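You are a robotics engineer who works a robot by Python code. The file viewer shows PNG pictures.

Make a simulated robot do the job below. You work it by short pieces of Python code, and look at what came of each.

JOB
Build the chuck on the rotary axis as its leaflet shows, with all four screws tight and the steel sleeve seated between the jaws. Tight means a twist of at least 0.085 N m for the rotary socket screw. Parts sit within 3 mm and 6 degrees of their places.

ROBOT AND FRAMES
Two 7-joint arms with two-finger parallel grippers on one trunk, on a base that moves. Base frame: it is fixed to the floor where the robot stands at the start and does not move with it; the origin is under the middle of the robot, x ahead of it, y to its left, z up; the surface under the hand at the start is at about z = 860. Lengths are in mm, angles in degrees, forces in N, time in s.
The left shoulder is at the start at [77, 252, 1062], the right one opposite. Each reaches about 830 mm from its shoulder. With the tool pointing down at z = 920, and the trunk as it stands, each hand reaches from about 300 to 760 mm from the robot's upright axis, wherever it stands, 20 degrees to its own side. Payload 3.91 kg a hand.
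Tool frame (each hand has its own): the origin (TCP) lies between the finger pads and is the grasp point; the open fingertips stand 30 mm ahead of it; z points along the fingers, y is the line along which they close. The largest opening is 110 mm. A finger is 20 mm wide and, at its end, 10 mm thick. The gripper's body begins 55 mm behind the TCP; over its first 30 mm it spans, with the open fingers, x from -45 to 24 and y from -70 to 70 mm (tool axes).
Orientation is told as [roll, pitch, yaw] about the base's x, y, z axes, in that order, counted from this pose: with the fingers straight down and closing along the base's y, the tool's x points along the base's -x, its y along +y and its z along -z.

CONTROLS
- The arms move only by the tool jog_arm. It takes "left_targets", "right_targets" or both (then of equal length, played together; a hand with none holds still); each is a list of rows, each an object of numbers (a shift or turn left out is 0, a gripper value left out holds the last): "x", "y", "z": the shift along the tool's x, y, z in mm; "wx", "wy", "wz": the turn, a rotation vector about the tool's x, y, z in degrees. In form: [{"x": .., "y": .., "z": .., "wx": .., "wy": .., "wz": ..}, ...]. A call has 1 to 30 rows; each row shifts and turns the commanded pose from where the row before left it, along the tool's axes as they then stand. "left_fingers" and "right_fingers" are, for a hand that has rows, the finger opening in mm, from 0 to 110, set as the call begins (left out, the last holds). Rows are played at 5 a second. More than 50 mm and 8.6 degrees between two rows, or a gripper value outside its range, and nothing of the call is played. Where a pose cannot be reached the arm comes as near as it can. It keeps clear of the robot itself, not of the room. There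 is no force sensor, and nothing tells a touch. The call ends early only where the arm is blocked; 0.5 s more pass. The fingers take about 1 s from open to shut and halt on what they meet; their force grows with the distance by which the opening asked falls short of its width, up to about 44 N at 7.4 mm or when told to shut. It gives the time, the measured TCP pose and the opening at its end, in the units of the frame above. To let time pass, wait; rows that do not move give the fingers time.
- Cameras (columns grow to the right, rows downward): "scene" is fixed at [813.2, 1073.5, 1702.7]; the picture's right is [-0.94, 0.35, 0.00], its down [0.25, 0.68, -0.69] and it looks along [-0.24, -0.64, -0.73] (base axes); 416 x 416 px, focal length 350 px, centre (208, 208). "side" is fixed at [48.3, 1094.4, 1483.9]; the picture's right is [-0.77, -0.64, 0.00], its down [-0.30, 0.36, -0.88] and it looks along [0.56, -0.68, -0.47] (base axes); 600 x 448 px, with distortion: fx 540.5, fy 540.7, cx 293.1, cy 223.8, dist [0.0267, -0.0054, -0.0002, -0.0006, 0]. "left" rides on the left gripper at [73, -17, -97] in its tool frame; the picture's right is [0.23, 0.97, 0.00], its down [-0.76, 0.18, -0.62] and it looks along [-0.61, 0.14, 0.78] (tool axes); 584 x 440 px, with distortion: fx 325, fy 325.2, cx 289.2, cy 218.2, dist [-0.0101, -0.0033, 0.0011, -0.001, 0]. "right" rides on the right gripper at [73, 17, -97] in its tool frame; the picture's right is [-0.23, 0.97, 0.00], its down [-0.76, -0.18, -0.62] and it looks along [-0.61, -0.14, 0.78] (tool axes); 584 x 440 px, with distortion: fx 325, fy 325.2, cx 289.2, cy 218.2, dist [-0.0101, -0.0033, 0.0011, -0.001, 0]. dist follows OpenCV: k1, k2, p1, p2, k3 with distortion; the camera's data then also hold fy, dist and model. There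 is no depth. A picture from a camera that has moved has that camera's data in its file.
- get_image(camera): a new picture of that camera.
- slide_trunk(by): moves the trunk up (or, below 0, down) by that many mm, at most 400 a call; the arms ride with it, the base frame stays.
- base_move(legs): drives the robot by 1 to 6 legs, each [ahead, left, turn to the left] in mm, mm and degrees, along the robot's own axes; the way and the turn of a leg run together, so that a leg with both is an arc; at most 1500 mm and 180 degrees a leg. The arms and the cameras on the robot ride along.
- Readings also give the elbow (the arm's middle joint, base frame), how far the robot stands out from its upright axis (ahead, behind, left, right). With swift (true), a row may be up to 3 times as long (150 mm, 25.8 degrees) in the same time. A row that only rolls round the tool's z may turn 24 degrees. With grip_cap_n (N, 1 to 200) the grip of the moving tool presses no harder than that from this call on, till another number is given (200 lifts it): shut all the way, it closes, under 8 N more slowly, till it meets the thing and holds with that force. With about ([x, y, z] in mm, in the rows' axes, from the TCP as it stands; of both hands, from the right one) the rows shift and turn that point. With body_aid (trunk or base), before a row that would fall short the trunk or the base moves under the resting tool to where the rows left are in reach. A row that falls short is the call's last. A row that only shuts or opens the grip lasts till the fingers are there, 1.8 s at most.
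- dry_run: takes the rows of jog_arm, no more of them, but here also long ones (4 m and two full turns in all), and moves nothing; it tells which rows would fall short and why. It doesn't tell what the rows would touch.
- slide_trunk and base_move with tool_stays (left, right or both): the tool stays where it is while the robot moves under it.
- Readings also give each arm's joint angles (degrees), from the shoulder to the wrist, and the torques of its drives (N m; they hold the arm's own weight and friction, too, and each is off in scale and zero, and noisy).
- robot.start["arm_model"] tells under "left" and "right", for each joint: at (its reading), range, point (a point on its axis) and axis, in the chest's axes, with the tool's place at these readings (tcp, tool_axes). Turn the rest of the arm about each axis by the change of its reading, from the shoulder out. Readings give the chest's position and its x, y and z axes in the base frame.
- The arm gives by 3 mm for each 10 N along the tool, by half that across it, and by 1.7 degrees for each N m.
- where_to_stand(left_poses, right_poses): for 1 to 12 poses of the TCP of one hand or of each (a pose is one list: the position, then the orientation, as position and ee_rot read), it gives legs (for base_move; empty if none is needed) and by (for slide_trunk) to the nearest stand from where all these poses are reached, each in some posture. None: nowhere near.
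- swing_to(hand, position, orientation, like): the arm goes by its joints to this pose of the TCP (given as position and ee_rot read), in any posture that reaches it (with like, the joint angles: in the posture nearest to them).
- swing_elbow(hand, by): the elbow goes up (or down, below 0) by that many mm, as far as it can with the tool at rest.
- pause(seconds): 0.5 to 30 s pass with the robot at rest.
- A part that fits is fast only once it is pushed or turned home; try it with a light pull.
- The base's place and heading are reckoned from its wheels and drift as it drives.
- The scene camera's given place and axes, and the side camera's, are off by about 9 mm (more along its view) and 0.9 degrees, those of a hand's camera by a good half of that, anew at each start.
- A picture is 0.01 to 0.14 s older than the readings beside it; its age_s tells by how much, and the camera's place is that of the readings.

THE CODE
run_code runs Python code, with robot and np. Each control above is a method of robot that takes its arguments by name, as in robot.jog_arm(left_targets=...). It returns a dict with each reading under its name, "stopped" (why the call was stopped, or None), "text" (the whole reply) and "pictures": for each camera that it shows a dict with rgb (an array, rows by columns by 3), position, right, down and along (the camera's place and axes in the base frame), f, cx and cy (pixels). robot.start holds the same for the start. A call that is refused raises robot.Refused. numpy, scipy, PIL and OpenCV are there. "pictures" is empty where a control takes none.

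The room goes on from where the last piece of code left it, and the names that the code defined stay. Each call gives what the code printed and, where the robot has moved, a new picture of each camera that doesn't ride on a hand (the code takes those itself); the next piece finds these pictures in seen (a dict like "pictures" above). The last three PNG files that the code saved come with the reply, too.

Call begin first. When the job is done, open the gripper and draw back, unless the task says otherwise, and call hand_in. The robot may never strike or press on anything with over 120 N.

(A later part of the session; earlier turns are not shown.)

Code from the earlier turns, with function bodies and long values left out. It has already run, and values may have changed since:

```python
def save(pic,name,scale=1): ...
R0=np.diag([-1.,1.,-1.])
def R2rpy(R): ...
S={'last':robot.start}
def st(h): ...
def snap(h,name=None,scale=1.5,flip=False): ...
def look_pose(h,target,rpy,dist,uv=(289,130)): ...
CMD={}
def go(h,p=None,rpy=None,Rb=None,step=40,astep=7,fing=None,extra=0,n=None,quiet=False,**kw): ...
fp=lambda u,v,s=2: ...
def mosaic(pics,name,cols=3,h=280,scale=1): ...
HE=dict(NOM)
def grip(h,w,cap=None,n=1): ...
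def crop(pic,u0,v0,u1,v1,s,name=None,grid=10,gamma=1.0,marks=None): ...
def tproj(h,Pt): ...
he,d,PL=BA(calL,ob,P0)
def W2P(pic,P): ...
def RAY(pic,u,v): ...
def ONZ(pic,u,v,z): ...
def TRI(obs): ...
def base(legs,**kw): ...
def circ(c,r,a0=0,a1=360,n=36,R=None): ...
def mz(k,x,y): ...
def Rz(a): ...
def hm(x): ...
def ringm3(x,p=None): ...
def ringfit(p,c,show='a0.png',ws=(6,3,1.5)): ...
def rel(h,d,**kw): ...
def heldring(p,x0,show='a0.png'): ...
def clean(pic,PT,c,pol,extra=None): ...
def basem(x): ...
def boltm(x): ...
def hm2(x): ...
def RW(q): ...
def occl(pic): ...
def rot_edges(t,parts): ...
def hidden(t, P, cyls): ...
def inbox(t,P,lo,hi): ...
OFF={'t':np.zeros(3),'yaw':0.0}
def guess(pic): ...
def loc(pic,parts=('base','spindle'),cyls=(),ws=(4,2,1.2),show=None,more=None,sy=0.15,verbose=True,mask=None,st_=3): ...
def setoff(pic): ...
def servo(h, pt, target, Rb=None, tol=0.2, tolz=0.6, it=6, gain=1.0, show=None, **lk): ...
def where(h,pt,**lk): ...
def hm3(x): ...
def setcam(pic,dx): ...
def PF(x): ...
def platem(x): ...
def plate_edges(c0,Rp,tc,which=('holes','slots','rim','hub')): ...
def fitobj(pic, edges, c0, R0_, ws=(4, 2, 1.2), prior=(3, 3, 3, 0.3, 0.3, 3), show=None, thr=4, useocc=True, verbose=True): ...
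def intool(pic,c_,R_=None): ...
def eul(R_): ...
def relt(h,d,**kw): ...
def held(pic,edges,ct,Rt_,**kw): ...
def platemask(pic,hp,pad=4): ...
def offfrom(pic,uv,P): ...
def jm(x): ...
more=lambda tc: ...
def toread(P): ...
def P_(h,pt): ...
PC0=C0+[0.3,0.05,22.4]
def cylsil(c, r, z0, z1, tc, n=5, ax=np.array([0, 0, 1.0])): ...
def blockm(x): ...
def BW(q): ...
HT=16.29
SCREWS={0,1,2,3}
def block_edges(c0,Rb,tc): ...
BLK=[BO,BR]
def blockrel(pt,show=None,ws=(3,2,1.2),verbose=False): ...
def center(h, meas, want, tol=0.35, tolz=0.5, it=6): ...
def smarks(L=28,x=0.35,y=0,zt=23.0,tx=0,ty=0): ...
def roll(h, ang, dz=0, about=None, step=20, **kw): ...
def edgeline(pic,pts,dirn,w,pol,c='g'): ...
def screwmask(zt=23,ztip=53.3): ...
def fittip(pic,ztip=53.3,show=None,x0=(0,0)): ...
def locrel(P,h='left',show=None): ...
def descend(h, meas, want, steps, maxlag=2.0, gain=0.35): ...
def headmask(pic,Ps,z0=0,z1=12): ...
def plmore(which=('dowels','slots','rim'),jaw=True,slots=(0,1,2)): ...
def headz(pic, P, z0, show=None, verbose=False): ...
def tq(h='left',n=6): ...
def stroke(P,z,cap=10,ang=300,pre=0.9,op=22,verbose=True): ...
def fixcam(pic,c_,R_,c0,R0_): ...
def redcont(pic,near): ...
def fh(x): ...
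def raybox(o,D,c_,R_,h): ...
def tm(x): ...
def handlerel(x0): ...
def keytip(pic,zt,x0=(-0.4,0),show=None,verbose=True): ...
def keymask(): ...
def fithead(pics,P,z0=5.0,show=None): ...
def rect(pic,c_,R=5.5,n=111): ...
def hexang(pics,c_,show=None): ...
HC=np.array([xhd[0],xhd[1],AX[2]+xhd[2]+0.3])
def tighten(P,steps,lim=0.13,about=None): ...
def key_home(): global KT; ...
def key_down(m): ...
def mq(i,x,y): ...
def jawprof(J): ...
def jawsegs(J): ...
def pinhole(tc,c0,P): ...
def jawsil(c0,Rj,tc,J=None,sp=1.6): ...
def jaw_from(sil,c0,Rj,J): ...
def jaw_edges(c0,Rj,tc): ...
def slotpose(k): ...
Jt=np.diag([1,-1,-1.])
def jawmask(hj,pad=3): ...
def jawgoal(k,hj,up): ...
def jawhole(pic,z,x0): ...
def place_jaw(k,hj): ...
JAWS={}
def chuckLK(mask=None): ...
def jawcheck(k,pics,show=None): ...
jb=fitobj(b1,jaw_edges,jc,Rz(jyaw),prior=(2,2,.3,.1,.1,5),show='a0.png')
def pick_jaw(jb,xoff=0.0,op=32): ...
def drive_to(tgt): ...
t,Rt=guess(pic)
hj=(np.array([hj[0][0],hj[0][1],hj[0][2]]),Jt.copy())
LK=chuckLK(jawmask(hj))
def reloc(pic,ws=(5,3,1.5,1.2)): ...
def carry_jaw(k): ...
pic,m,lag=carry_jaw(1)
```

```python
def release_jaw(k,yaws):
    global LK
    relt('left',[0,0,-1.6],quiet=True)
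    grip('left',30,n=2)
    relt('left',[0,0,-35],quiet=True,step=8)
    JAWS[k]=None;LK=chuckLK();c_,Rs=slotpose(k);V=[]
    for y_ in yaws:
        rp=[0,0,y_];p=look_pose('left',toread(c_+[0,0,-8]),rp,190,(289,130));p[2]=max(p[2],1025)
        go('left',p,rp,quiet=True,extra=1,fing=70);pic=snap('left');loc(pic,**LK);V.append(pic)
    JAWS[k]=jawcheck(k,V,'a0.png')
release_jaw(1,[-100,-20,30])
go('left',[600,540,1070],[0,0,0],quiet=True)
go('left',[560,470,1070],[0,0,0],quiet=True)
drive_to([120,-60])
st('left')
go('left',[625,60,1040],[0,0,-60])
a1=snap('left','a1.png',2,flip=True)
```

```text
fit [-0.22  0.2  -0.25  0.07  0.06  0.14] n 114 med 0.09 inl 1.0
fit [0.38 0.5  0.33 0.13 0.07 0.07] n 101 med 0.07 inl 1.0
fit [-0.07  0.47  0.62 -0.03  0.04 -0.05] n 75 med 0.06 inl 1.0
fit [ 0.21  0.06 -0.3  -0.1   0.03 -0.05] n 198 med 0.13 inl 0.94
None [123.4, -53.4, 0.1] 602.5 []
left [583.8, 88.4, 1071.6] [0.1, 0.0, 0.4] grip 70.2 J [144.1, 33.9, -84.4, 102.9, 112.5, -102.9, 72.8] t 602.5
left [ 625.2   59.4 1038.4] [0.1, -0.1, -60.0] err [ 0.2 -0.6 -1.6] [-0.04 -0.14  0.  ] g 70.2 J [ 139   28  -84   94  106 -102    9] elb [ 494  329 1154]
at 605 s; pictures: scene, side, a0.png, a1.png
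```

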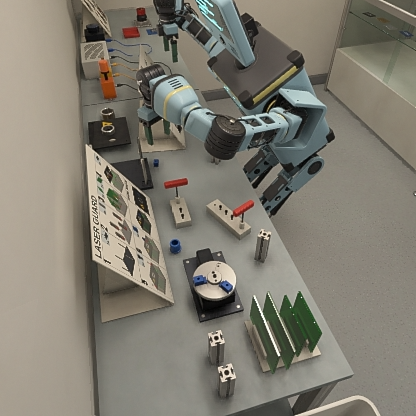

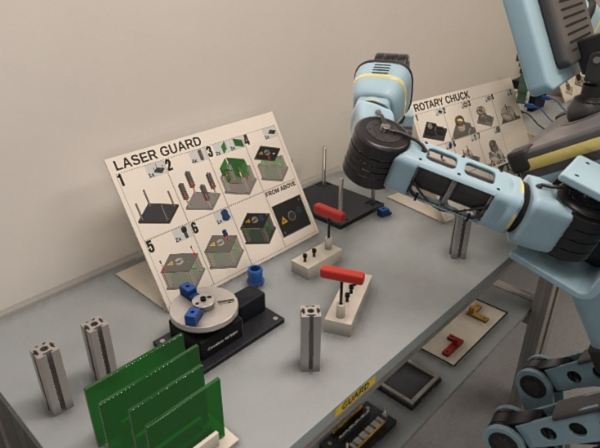

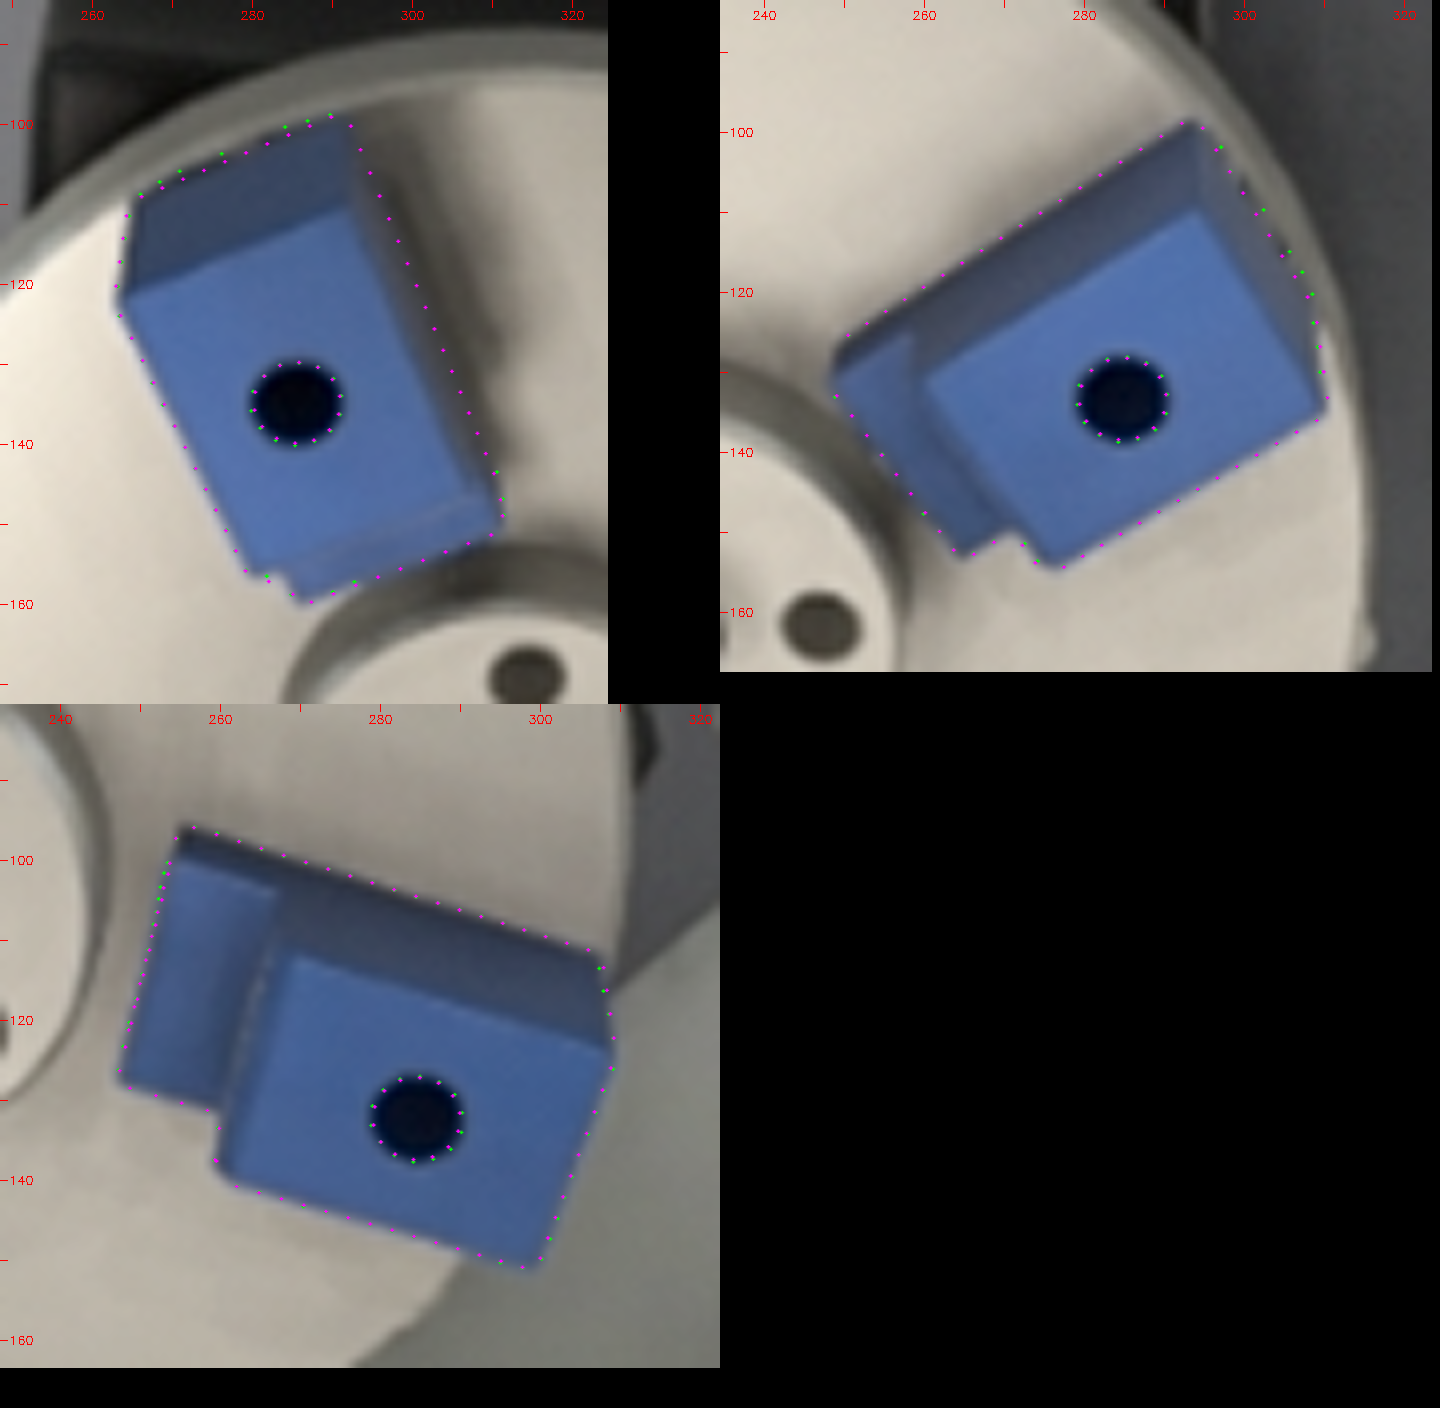

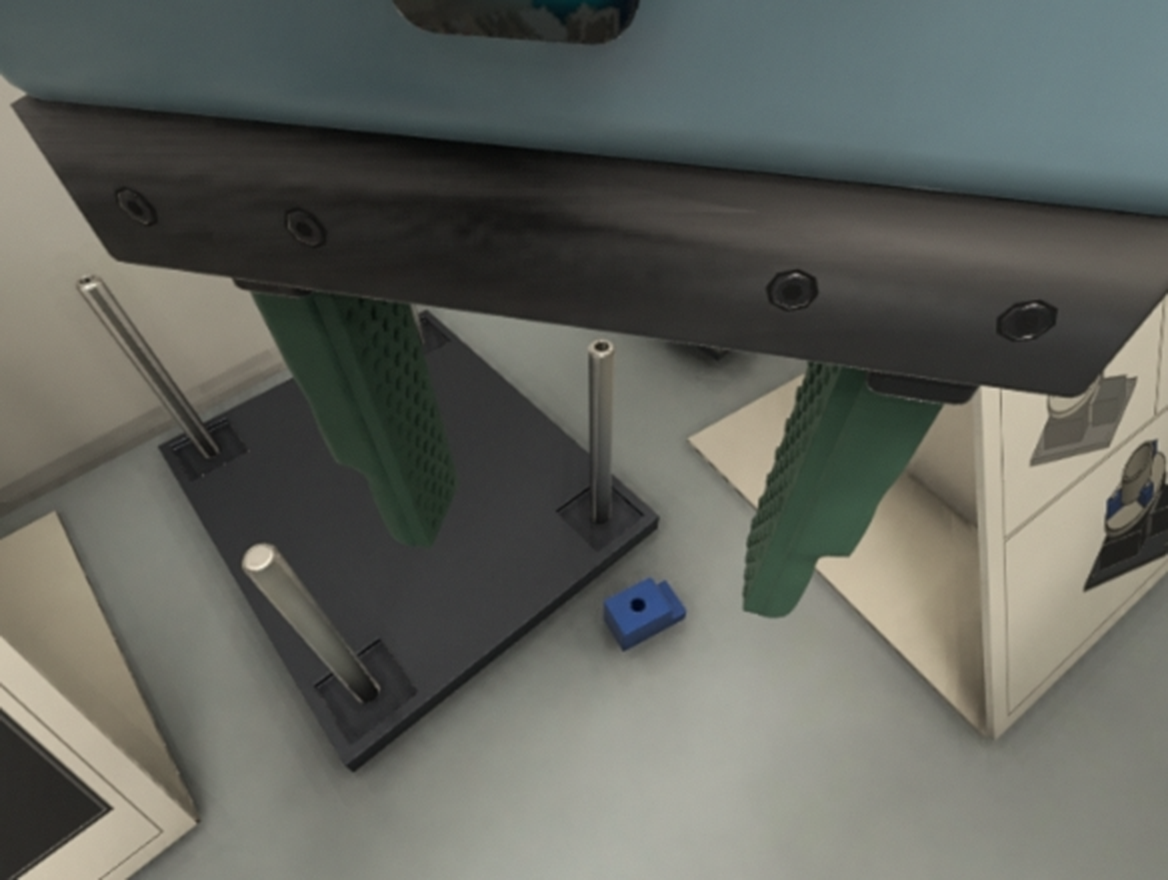

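```python
jc=ONZ(a1,*fp(638,604),881.5);jyaw=np.degrees(np.arctan2(*(ONZ(a1,*fp(604,601),881.5)-ONZ(a1,*fp(650,579),881.5))[1::-1]))
ja=fitobj(a1,jaw_edges,jc,Rz(jyaw),prior=(2,2,.3,.1,.1,5));print(ja[0],eul(ja[1]))
go('left',[610,55,1035],[0,0,-5])
a2=snap('left','a0.png',2,flip=True)
go('left',[640,70,1040],[0,0,-120])
a3=snap('left','a1.png',2,flip=True)
```

```text
fit [-0.03  0.34 -0.27  0.01 -0.02  2.02] n 74 med 0.07 inl 1.0
[640.38  13.45 881.23] [-0.01 -0.02 71.75]
left [ 609.8   53.8 1034.7] [-0.2, -0.2, -5.0] err [-0.2 -1.2 -0.3] [-0.22 -0.18 -0.  ] g 70.2 J [143  28 -89  98 110 -98  66] elb [ 485  332 1170]
left [ 640.2   67.9 1039.5] [-0.2, -0.1, -119.9] err [ 0.2 -2.1 -0.5] [0.01 0.22 0.1 ] g 70.2 J [ 138   27  -82   91  105 -104  -54] elb [ 495  328 1148]
at 610 s; pictures: scene, side, a0.png, a1.png
```

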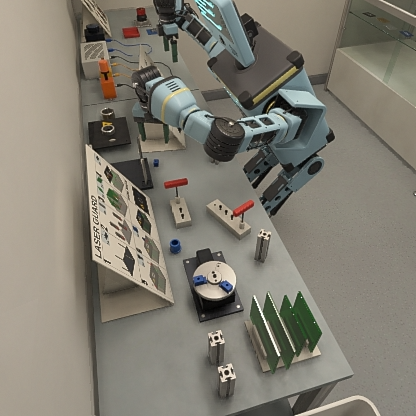

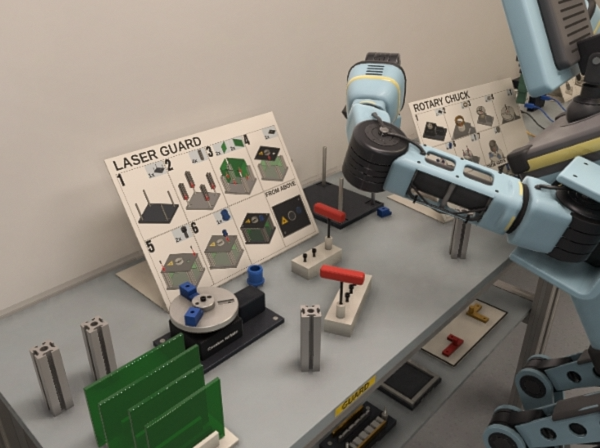

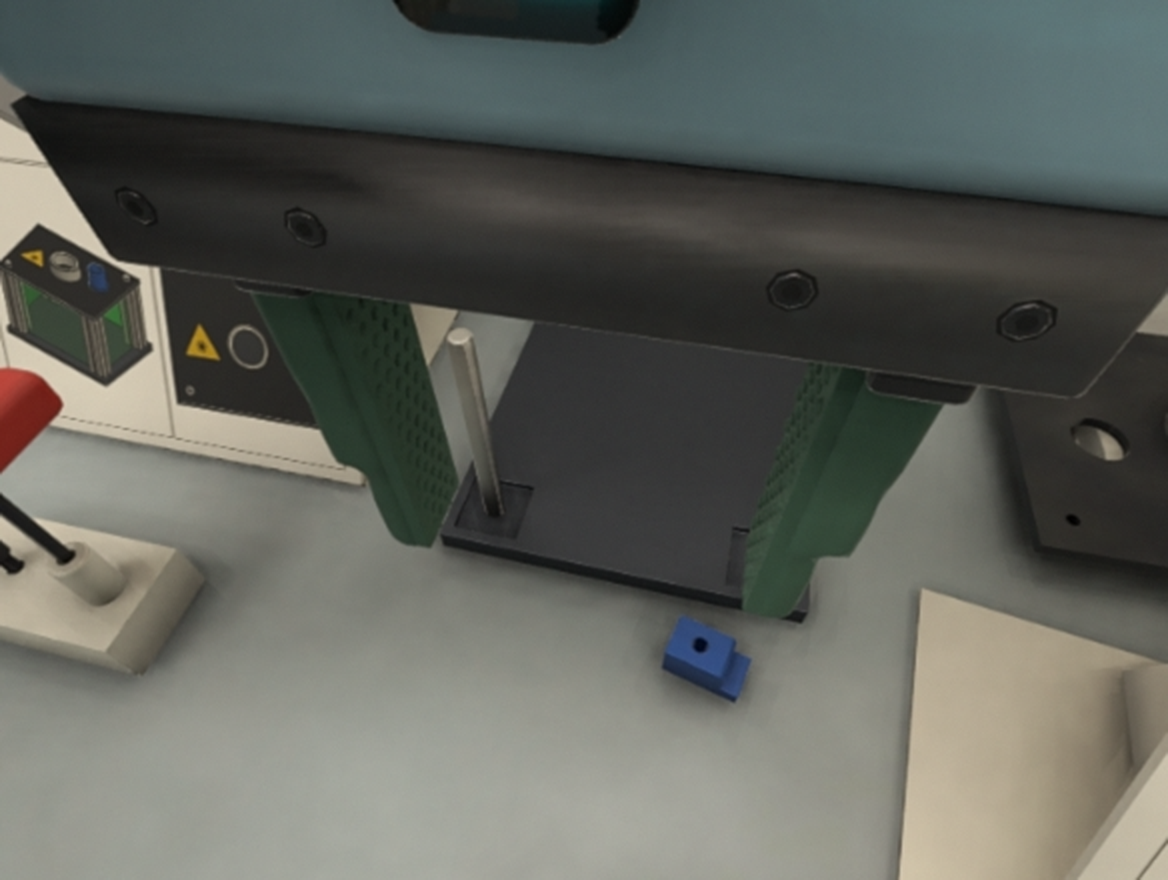

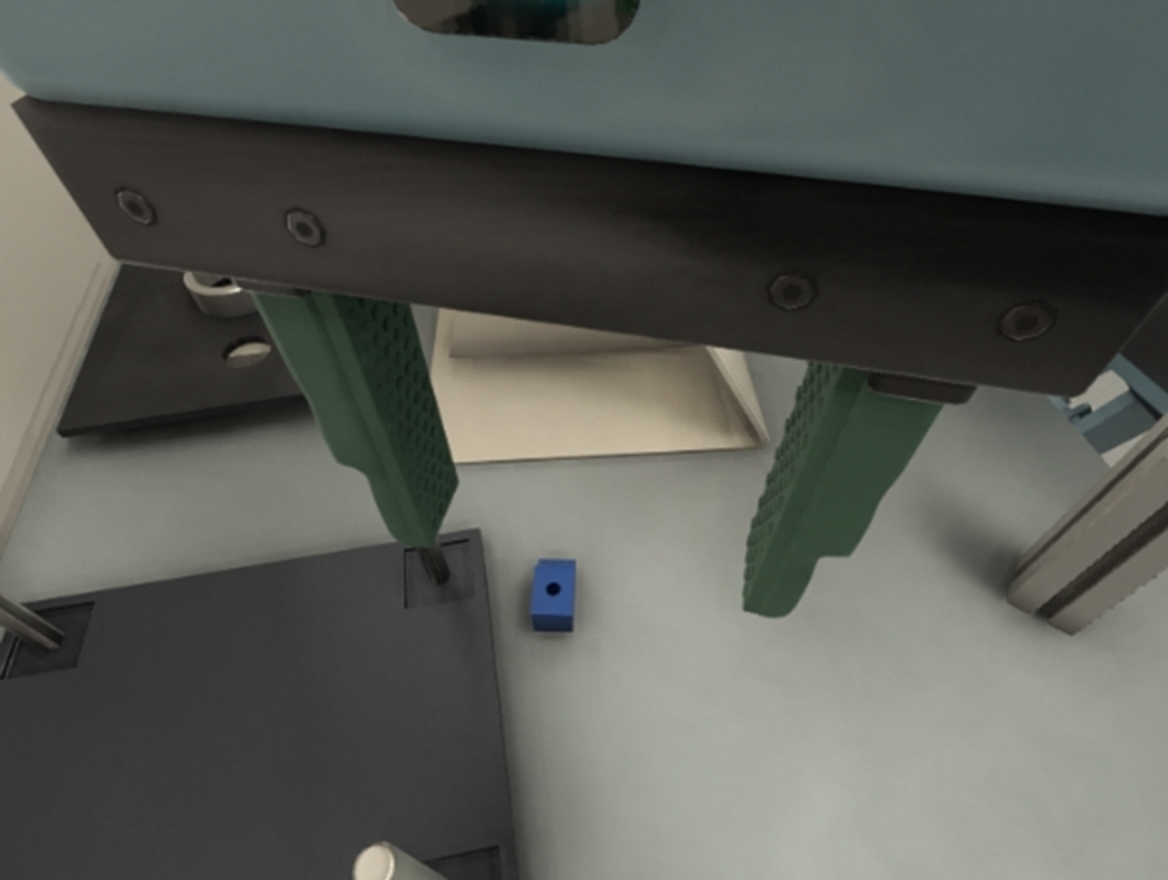

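```python
Jr=lambda P:ja[1].T@(np.array(P)-ja[0])
rod2,e=TRI([(a1,*fp(260,557)),(a2,*fp(460,337)),(a3,*fp(373,862))]);print('rod2',rod2,e,Jr(rod2))
rod1=ONZ(a1,*fp(601,347),rod2[2]);print('rod1',rod1,Jr(rod1))
cA,e=TRI([(a1,*fp(659,517)),(a3,*fp(481,529))]);print('plate corner',cA,e,Jr(cA))
cB,e=TRI([(a1,*fp(351,762)),(a2,*fp(442,533))]);print('plate corner2',cB,e,Jr(cB))
lc,e=TRI([(a1,*fp(993,737)),(a3,*fp(768,443))]);print('leaflet foot',lc,e,Jr(lc))
lb,e=TRI([(a1,*fp(689,440)),(a2,*fp(921,589))]);print('leaflet base back',lb,e,Jr(lb))
# leaflet's left edge lies above the base's edge
n_=np.cross(lb-lc,[0,0,1]);n_/=np.linalg.norm(n_)
for pic_,q in [(a1,(978,395)),(a2,(1168,742)),(a3,(722,348))]:
    o,d_=RAY(pic_,*fp(*q));P=o+d_*((lc-o)@n_)/(d_@n_);print('edge',P,Jr(P))
```

```text
rod2 [701.88 113.03 980.58] [0.88, 0.55, 1.15] [113.86 -27.24  99.31]
rod1 [687.95 -14.79 980.58] [-11.89 -54.05  99.34]
plate corner [665.12 -33.21 871.05] [0.16, 0.16] [-36.57 -38.11 -10.17]
plate corner2 [679.92 133.2  877.53] [0.44, 0.44] [126.1   -0.04  -3.73]
leaflet foot [503.34 -45.18 864.77] [0.13, 0.13] [-98.61 111.78 -16.41]
leaflet base back [687.8  -88.32 863.23] [0.75, 0.75] [-81.8  -76.91 -17.99]
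edge [577.63 -62.55 996.68] [-91.8   35.75 115.49]
edge [ 581.14  -63.37 1003.03] [-91.48  32.17 121.84]
edge [539.31 -53.59 937.2 ] [-95.31  74.97  56.02]
at 610 s; pictures: none, as the robot has not moved
```

```python
Jt2=np.array([[0,-1,0],[-1,0,0],[0,0,-1.]])
Rt=Rz(eul(ja[1])[2])@Jt2.T;print(R2rpy(Rt))
want=np.array([0,-0.42,23.0]);g=ja[0]-Rt@want
go('left',[g[0],g[1]+25,1040],[0,0,-160],quiet=True,fing=36)
go('left',[g[0],g[1]+10,1030],Rb=Rt)
stA={'p':ja}
def measA():
    pic=snap('left');stA['p']=fitobj(pic,jaw_edges,*stA['p'],prior=(2,2,.8,.15,.15,1),verbose=False,show='a0.png');return pic,intool(pic,stA['p'][0])
go('left',g+[0,0,60],Rb=Rt,step=15)
pic,m=center('left',measA,want+[0,0,30],tol=0.7,tolz=1.2,it=4)
print('rot',eul(Jt2.T@intool(pic,*stA['p'])[1]),'rod',intool(pic,rod1))
save(pic,'a1.png',1.5)
```

```text
[  0.     0.   161.75]
left [ 639.6   22.4 1029.6] [0.1, 0.0, 161.7] err [-0.65 -0.66 -0.4 ] [-0.09  0.03 -0.05] g 36.7 J [ 136   21  -81   88  102 -103 -128] elb [ 509  292 1141]
left [639.4  11.7 962.3] [0.0, 0.0, 161.9] err [-0.85 -1.36 -1.93] [0.   0.   0.15] g 36.7 J [ 130   21  -85   92   98  -98 -126] elb [ 514  294 1108]
  m [ 0.86 -1.77 79.67]
  m [ 0.07  0.88 55.77]
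  m [-0.55 -1.12 53.4 ]
rot [-0.45  1.32 -0.1 ] rod [ 54.02  10.77 -46.43]
at 617 s; pictures: scene, side, a0.png, a1.png
```

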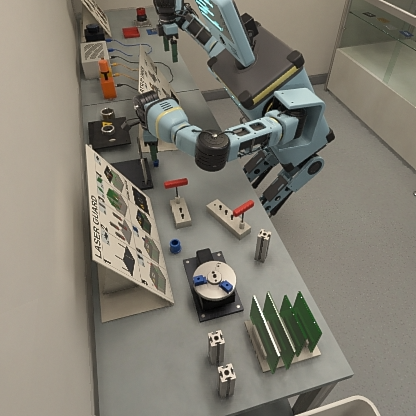

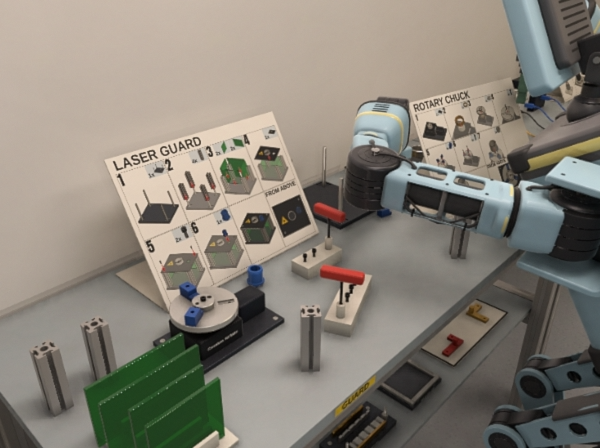

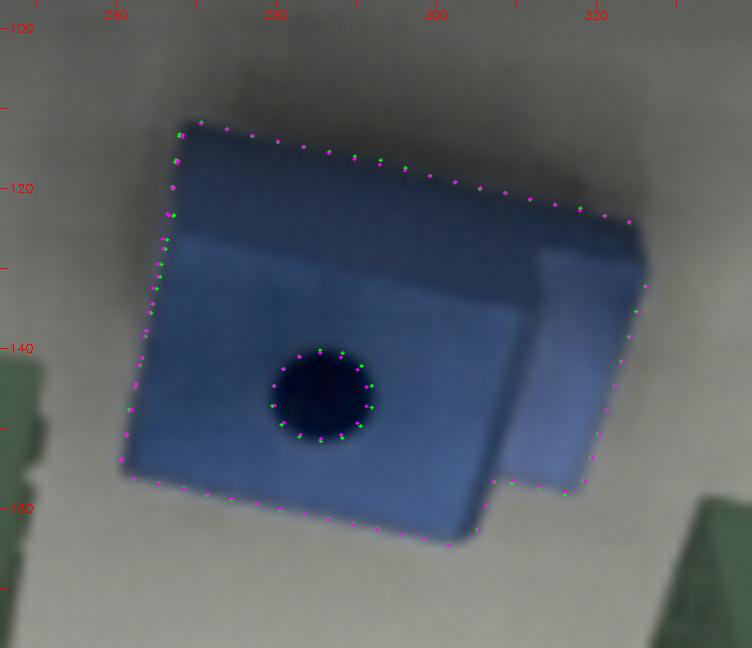

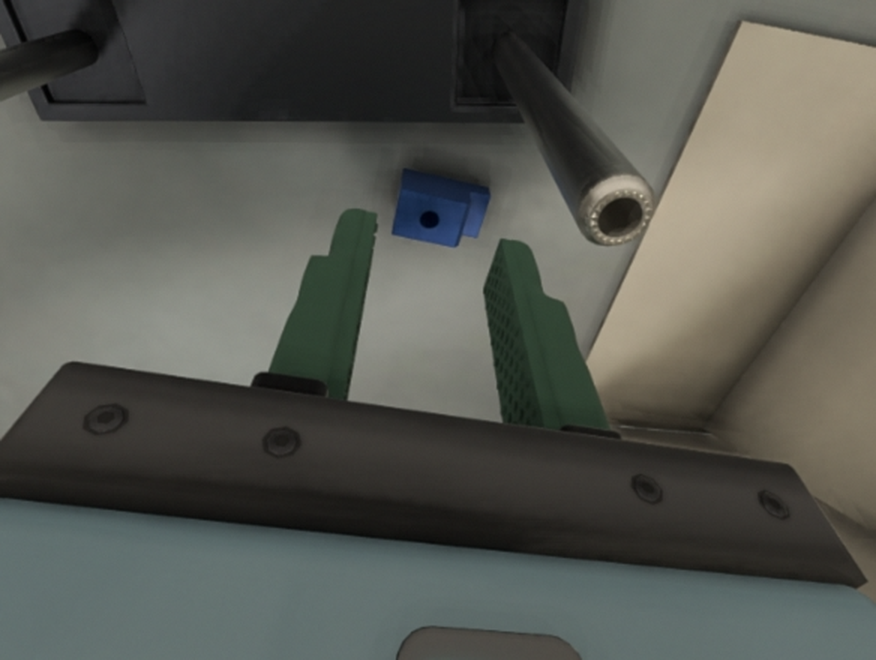

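```python
def measA():
    pic=snap('left');c_=stA['p'][0].copy();c_[2]=881.5
    stA['p']=fitobj(pic,jaw_edges,c_,Rz(eul(stA['p'][1])[2]),prior=(2,2,.6,.05,.05,1),verbose=False,show='a0.png');return pic,intool(pic,stA['p'][0])
pic,m=measA();print(m)
pic,m,lag=descend('left',measA,want,[10,8,6],maxlag=2.5,gain=0.5)
if lag<2.5:
    pic,m=center('left',measA,want,tol=0.6,tolz=0.6,it=4)
    print('grip',grip('left',0,cap=30))
    rel('left',[0,0,35],step=8,quiet=True)
    pic=snap('left','a1.png',1.5)
    hj=held(pic,jaw_edges,np.array([m[0],-0.42,m[2]]),Jt2,prior=(1,.3,.4,.2,.2,.2),show='a0.png')
```

```text
[-0.21 -0.93 52.85]
  xy [-0.64 -0.03] depth -20.5 lag 0.69 t7 0.07 g 36.7
  xy [-0.61 -0.13] depth -12.47 lag 0.66 t7 0.05 g 36.7
  xy [-0.02  0.33] depth -5.62 lag -0.2 t7 0.06 g 36.7
  m [-0.02 -0.08 28.6 ]
  m [ 0.03 -1.03 23.11]
  m [ 0.15 -1.22 23.4 ]
  m [-0.04 -0.14 23.68]
grip 24.0
fit [-0.17  0.04 -0.03 -0.01  0.06 -0.04] n 50 med 0.07 inl 0.92
held [-0.21 -0.4  23.71] [  0.06   0.03 -90.04]
at 624 s; pictures: scene, side, a1.png, a0.png
```

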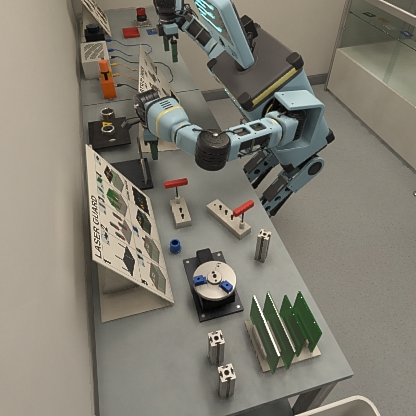

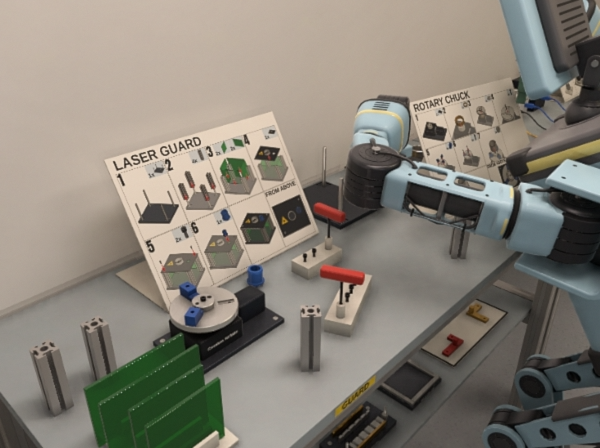

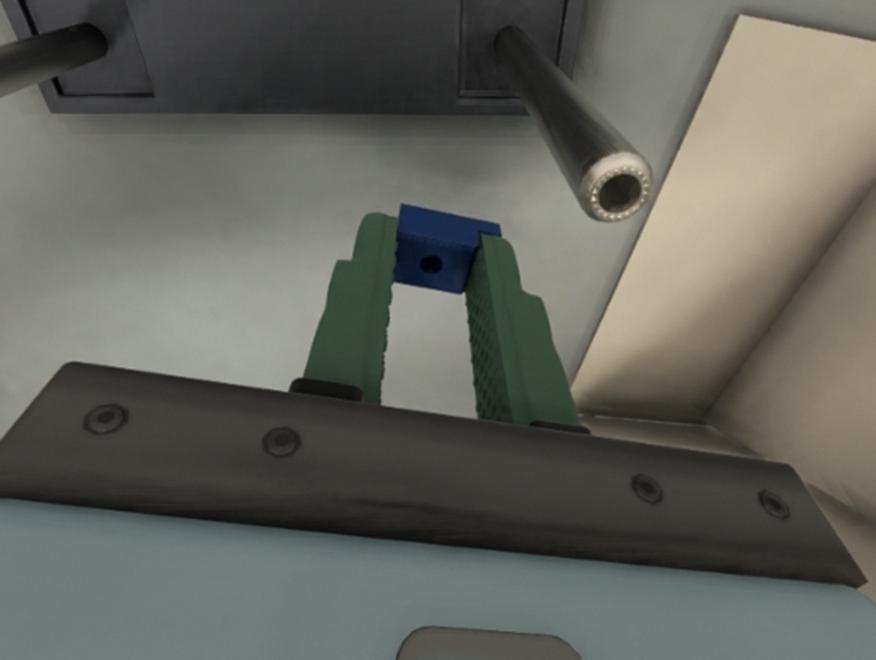

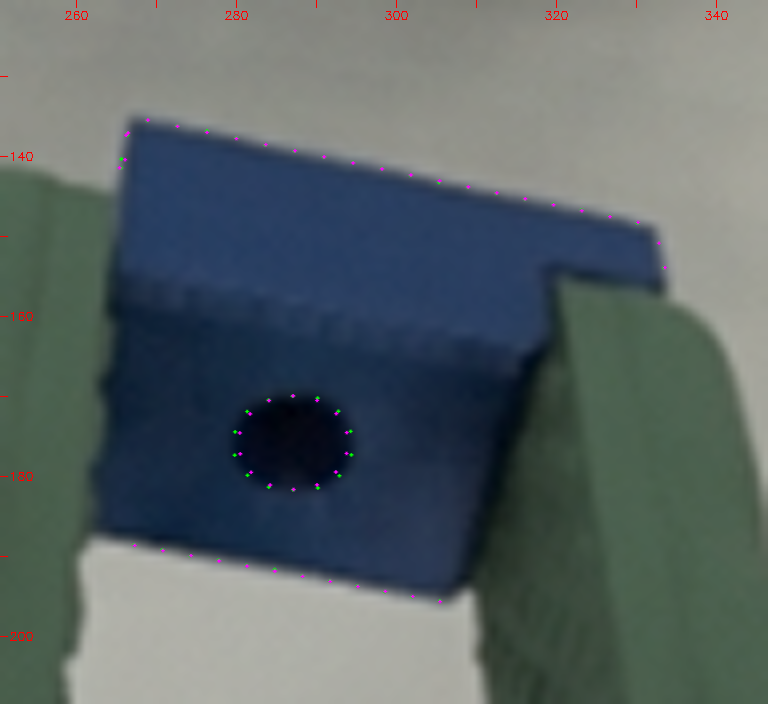

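```python
hj=(hj[0].copy(),Jt2.copy())
rel('left',[0,5,120],step=15,quiet=True)
go('left',[620,70,1065],quiet=True)
roll('left',-164,step=23)
go('left',[590,110,1070],[0,0,-34],quiet=True)
drive_to([98,332])
go('left',[585,555,1060],[0,0,-34],quiet=True)
pic=snap('left');t,Rt=guess(pic);pic['cam']=(t+Rt@HE['left'][0],Rt@HE['left'][1])
def showguess(pic): crop(pic,100,0,584,280,3,'a0.png',marks=W2P(pic,np.array([HC]+[PL[k] for k in('B1','B2','B3','B4')]+[slotpose(k)[0]-[0,0,22.2*(k not in JAWS)] for k in range(3)])))
showguess(pic)
```

```text
None [99.6, 326.7, -0.4] 633.8 []
at 635 s; pictures: scene, side, a0.png
```

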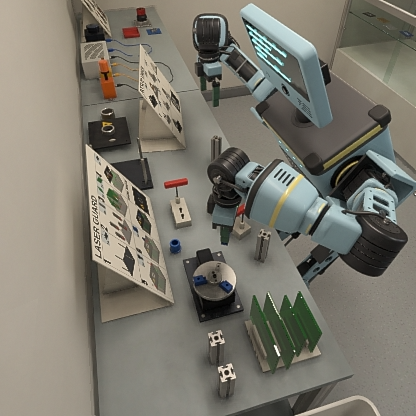

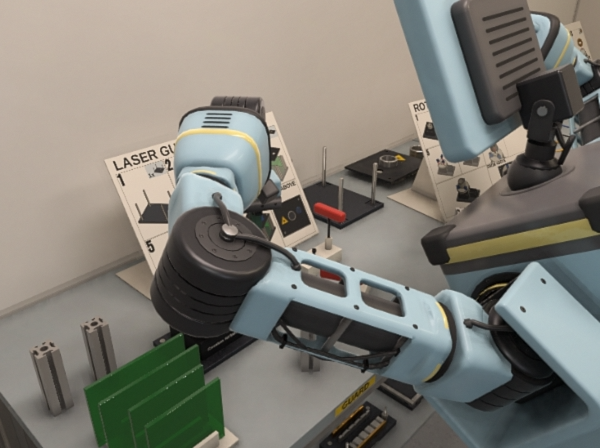

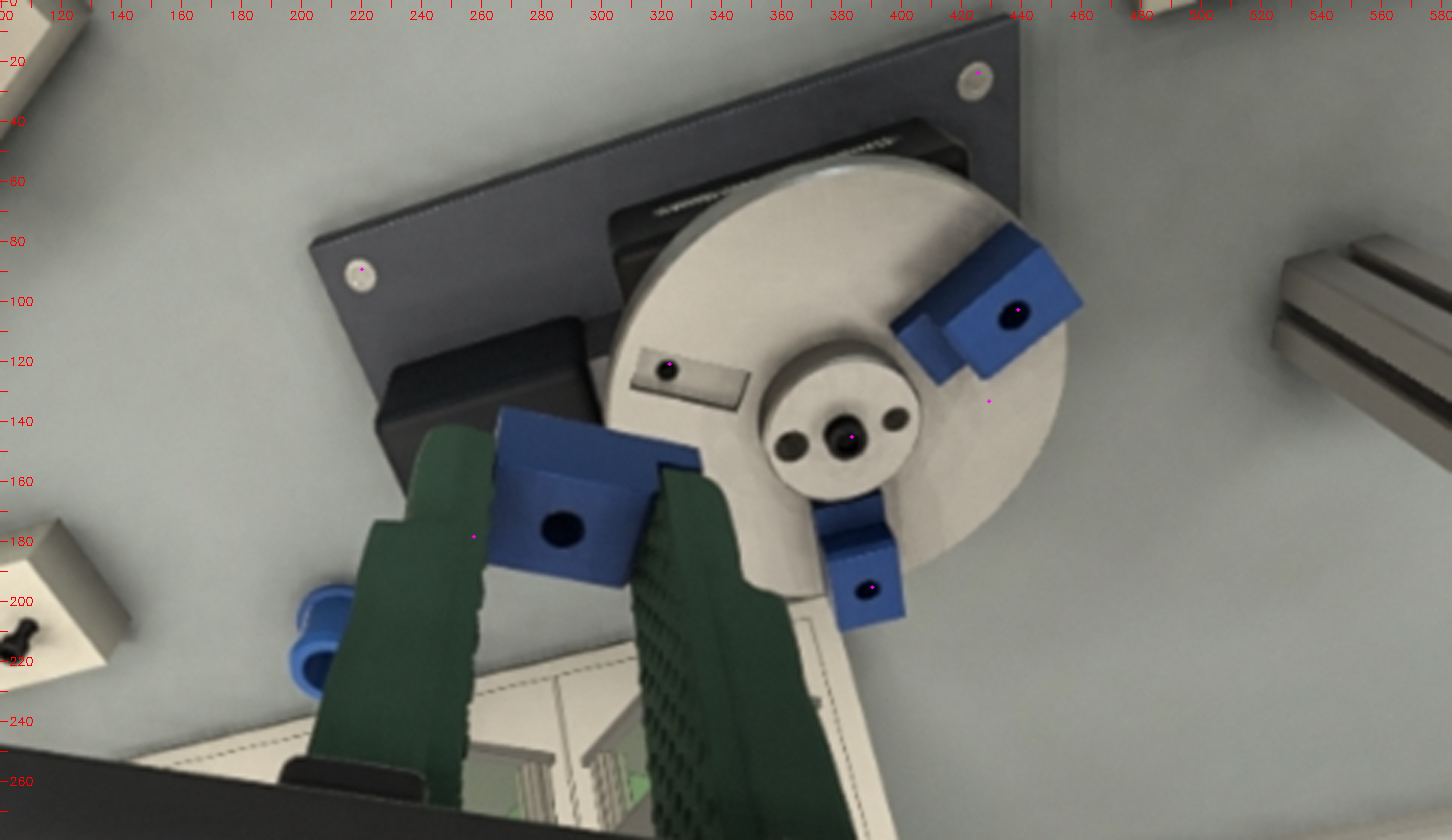

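```python
LK=chuckLK(jawmask(hj))
reloc(pic)
pic,m,lag=carry_jaw(2)
save(pic,'a1.png',1.5)
```

```text
fit [-1.65  0.87  0.51  0.05 -0.02 -0.01] n 96 med 0.08 inl 1.0
{'t': array([-5.71, -1.35,  0.4 ]), 'yaw': np.float64(0.28208980728348243)}
left [ 609.5  572.7 1000.6] [0.0, 0.0, -34.6] err [-1.69  0.17 -0.36] [0. 0. 0.] g 24.0 J [ 149   47 -104  102  109  -92   18] elb [ 405  800 1169]
rot err [-0.1  -0.02 -0.05]
  m [-0.55  0.48 45.35]
  m [-0.14  0.03 29.67]
  m [-0.25 -1.19 29.41]
  m [-0.06 -0.44 29.31]
rot err [-0.1   0.04 -0.06]
  xy [0.26 0.18] depth -4.44 lag -0.17 t7 0.07 g 24.0
  xy [0.28 0.04] depth -3.25 lag -0.36 t7 0.06 g 24.0
  xy [0.35 0.89] depth -2.26 lag -0.34 t7 0.05 g 24.0
  xy [0.38 0.86] depth -2.22 lag 0.62 t7 0.02 g 24.0
  xy [0.45 0.53] depth -0.31 lag -0.3 t7 0.04 g 24.0
  xy [ 0.21 -0.46] depth -0.19 lag 0.59 t7 0.06 g 24.0
  xy [ 0.18 -0.49] depth 0.5 lag 0.9 t7 0.09 g 24.0
  xy [ 0.19 -0.48] depth 0.52 lag 1.87 t7 0.12 g 24.0
at 643 s; pictures: scene, side, a1.png
```

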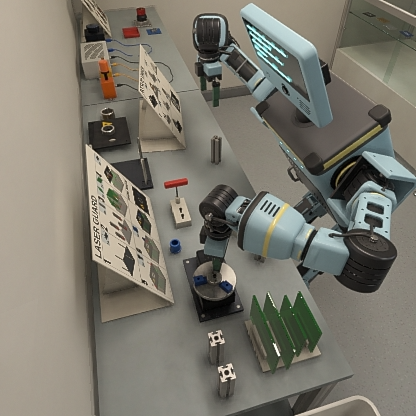

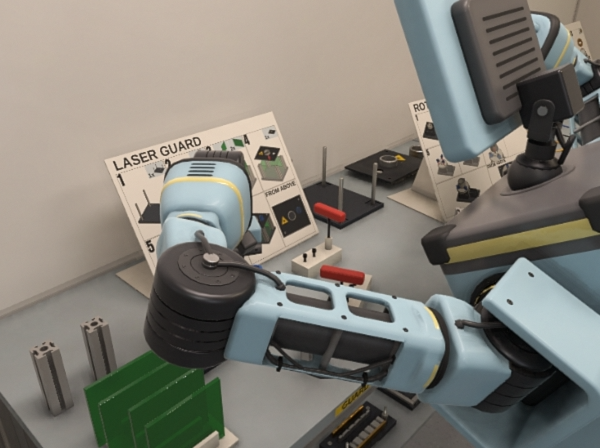

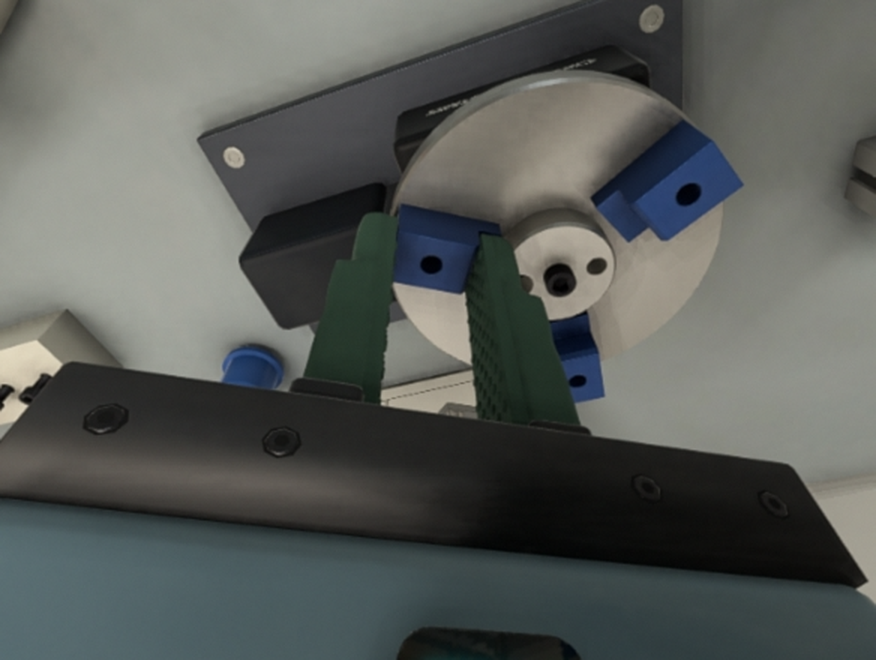

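```python
relt('left',[0,0,-1.6],quiet=True)
grip('left',30,n=2)
relt('left',[0,0,-35],quiet=True,step=8)
JAWS[2]=None;LK=chuckLK()
def chuckviews(yaws=(-100,-20,60),z=1040,fing=100):
    V=[]
    for y_ in yaws:
        rp=[0,0,y_];p=look_pose('left',toread(PC0),rp,205,(289,115));p[2]=max(p[2],z)
        go('left',p,rp,quiet=True,extra=1,fing=fing);pic=snap('left');loc(pic,**LK);V.append(pic)
    return V
V=chuckviews()
for k in range(3): JAWS[k]=jawcheck(k,V)
mosaic(V,'a0.png',2,280,1.4)
```

```text
fit [ 0.24 -0.53 -0.17  0.06 -0.06  0.01] n 83 med 0.08 inl 1.0
fit [ 0.61 -0.19 -1.2  -0.03  0.16 -0.02] n 74 med 0.07 inl 1.0
fit [ 0.25 -0.27 -0.94 -0.01 -0.04 -0.16] n 39 med 0.08 inl 0.95
fit [-0.49 -0.43 -0.3   0.21  0.19  0.11] n 217 med 0.07 inl 0.99
fit [ 0.22  0.05 -0.16  0.03  0.5  -0.08] n 196 med 0.12 inl 0.97
fit [-0.6  -0.14 -0.03  0.37 -0.16 -0.03] n 182 med 0.07 inl 0.97
at 654 s; pictures: scene, side, a0.png
```

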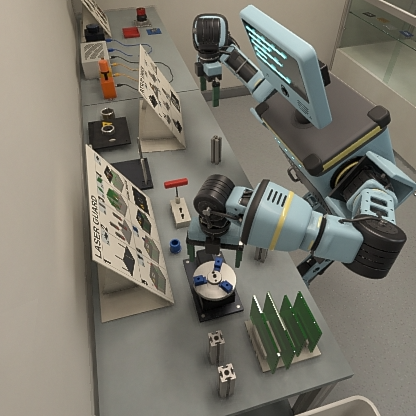

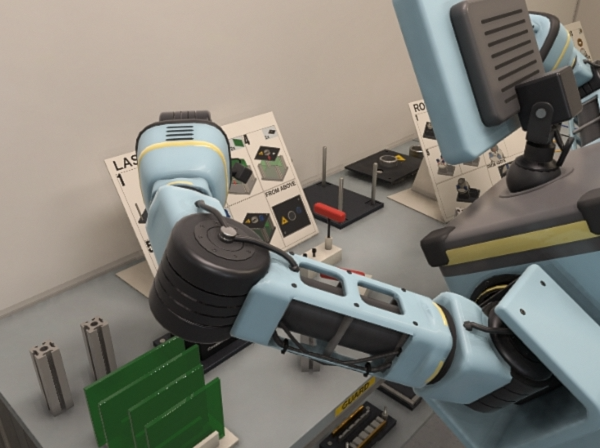

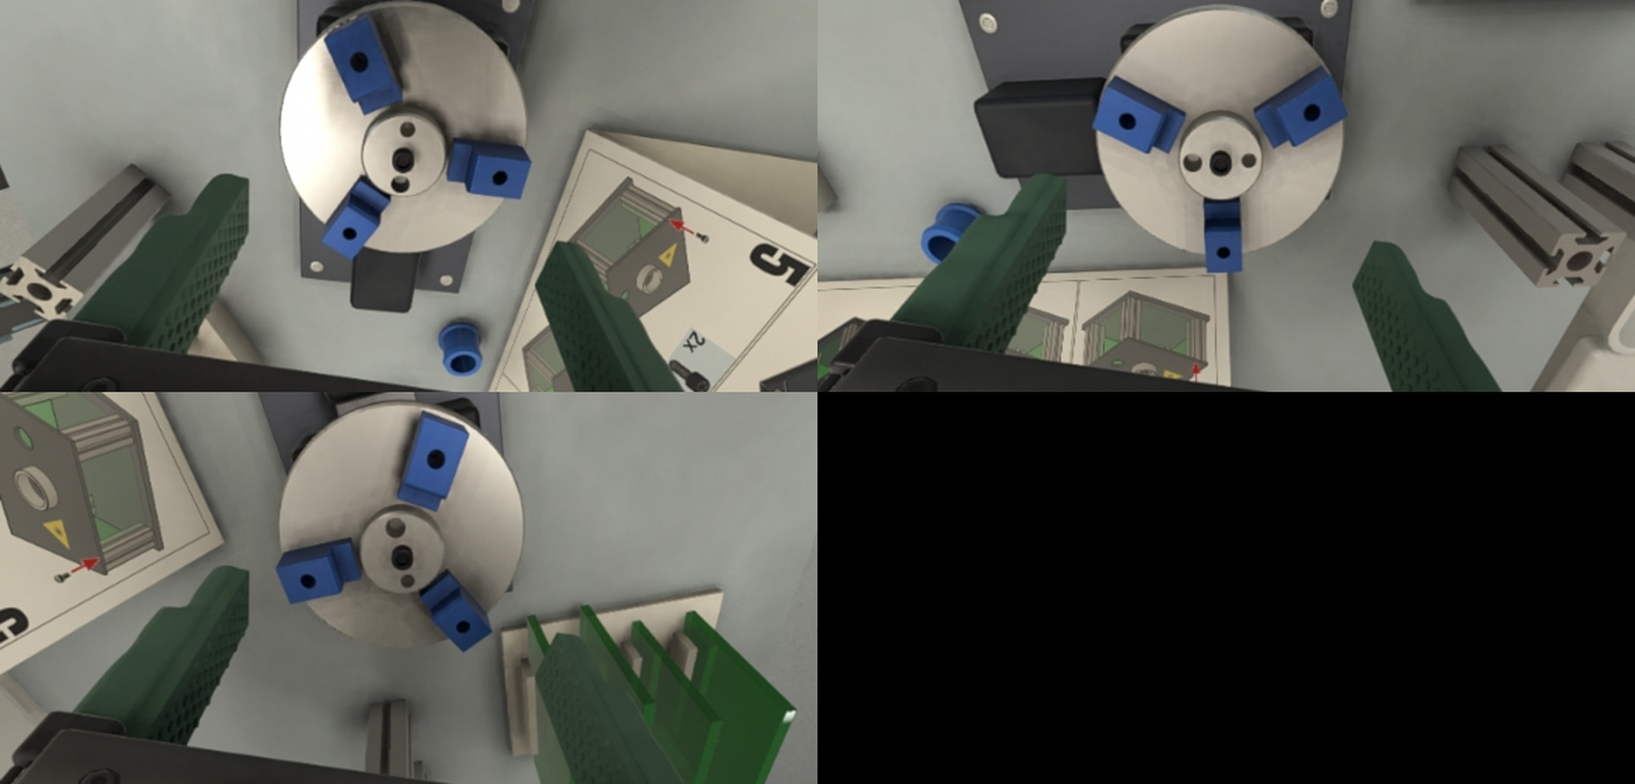

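```python
def refresh_block():
    pic=snap('left');c_,R_=fitobj(pic,block_edges,BLK[0],BLK[1],prior=(3,3,.5,.05,.05,.6),ws=(6,3,1.5));BLK[0]=c_;BLK[1]=Rz(eul(R_)[2]);print(c_,eul(R_));return pic
def pick_screw(j):
    P=BLK[0]+BLK[1]@np.array([27.81*j,0,HT]);y_=eul(BLK[1])[2]-180
    go('left',[CMD['left'][0][0],CMD['left'][0][1],max(1045,CMD['left'][0][2])],quiet=True)
    go('left',[P[0],P[1],1045],[0,0,y_],quiet=True,fing=20,grip_cap_n=30)
    refresh_block();P=BLK[0]+BLK[1]@np.array([27.81*j,0,HT])
    go('left',P+[0,0,50],[0,0,y_],quiet=True,step=20)
    f=lambda:blockrel([27.81*j,0,HT])
    pic,m=center('left',f,[0,0,34],tol=0.7,tolz=1.2,it=3)
    pic,m=center('left',f,[0,0,22.7],tol=0.45,tolz=0.6,it=5)
    g=grip('left',0,cap=30);pic,m=f();print('grip',g,m)
    rel('left',[0,0,12],step=3,quiet=True);SCREWS.discard(j)
    rel('left',[0,0,24],step=4,quiet=True)
    pic=snap('left');zt=m[2]+30.8;x=fittip(pic,zt)
    crop(pic,262,105,316,195,8,'a0.png',gamma=0.5,marks=tproj('left',circ([x[0],x[1],zt],x[2],n=14)[0]))
    return np.array([x[0],x[1],zt])
tp_=pick_screw(1);print(tp_,S['last']['left_grip_width'])
```

```text
fit [ 0.46  0.9  -0.4   0.01  0.    0.17] n 64 med 0.11 inl 1.0
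[518.59 312.54 888.16] [ -0.    -0.01 109.08]
  m [ 1.48  1.81 50.96]
  m [-0.32  0.01 33.07]
  m [-0.3   0.   33.02]
  m [ 0.5  -0.82 22.91]
  m [-0.13  0.17 22.79]
grip 8.9 [-0.11  0.16 22.98]
fit [-0.11  0.11  2.69] n 19 med 0.02 inl 1.0
[-0.11  0.11 53.78] 8.9
at 666 s; pictures: scene, side, a0.png
```

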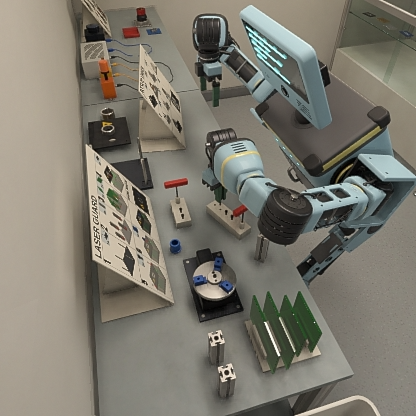

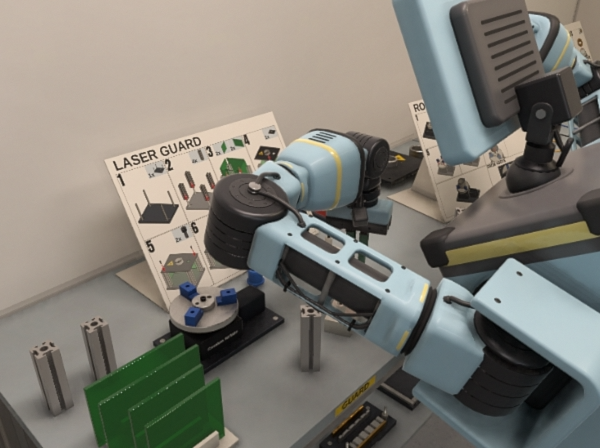

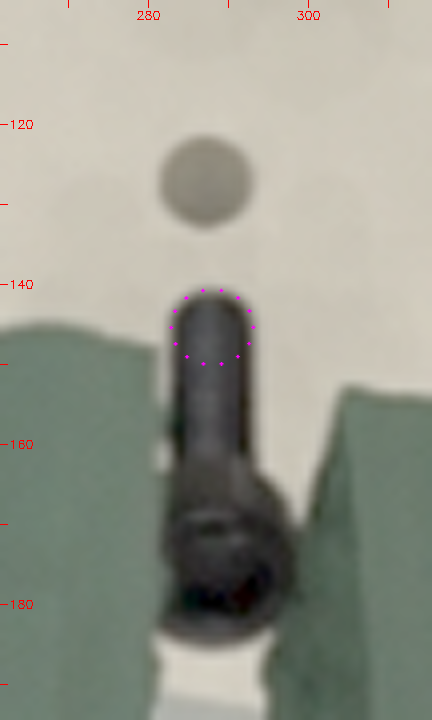

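```python
def jawpose(k):
    c_,Rs=slotpose(k);x=JAWS[k];return c_+Rs@x[:3],Rs@Rz(x[5])
def jawrel(k,show=None):
    pic=snap('left');loc(pic,verbose=False,**LK);c_,Rs=jawpose(k)
    if LK.get('mask') is not None: pic['occ']=occl(pic)|LK['mask']
    c2,R2=fitobj(pic,jaw_edges,c_,Rs,prior=(.5,.5,.1,.05,.05,.3),ws=(2,1.2),thr=8,verbose=False,show=show);pic['jaw']=c2
    return pic,intool(pic,c2)
def insert_screw(k,tp_,yaw=0):
    global LK
    LK=chuckLK(screwmask(23,tp_[2]));c_,Rs=jawpose(k)
    go('left',[CMD['left'][0][0],CMD['left'][0][1],1065],quiet=True,step=25)
    p=toread(c_+[0,0,tp_[2]])
    go('left',[p[0],p[1],1065],[0,0,yaw],quiet=True,step=30)
    go('left',p+[0,0,12],[0,0,yaw],quiet=True,step=20)
    pic,m=center('left',lambda:jawrel(k,'a0.png'),tp_+[0,0,2.2],tol=0.28,it=8)
    print('jaw shift',pic['jaw']-c_)
    pic,m,lag=descend('left',lambda:jawrel(k),tp_,[1]*6,maxlag=1.7)
    crop(pic,250,110,330,200,9,'a1.png',gamma=0.6)
    return pic,m,lag
pic,m,lag=insert_screw(0,tp_)
```

```text
m [-0.18  1.55 65.35]
  m [-0.74 -0.25 56.43]
  m [ 0.09  0.18 55.45]
  m [ 0.13  0.2  55.39]
  m [-0.69  0.65 56.13]
  m [-0.54  0.56 56.75]
  m [-0.14 -0.24 55.71]
  m [-0.08 -0.33 55.67]
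jaw shift [-0.11 -0.08  0.03]
  xy [-0.1  -0.48] depth -1.94 lag 1.05 t7 0.05 g 8.9
  xy [-0.21  0.42] depth -0.89 lag 1.0 t7 0.06 g 8.9
  xy [-0.26  0.53] depth 0.28 lag 0.83 t7 0.13 g 8.9
  xy [0.57 0.7 ] depth 1.32 lag 0.79 t7 0.05 g 8.9
  xy [-0.33  0.48] depth 2.42 lag 0.68 t7 0.12 g 8.9
  xy [-0.05 -0.07] depth 3.57 lag 0.54 t7 0.09 g 8.9
at 678 s; pictures: scene, side, a0.png, a1.png
```

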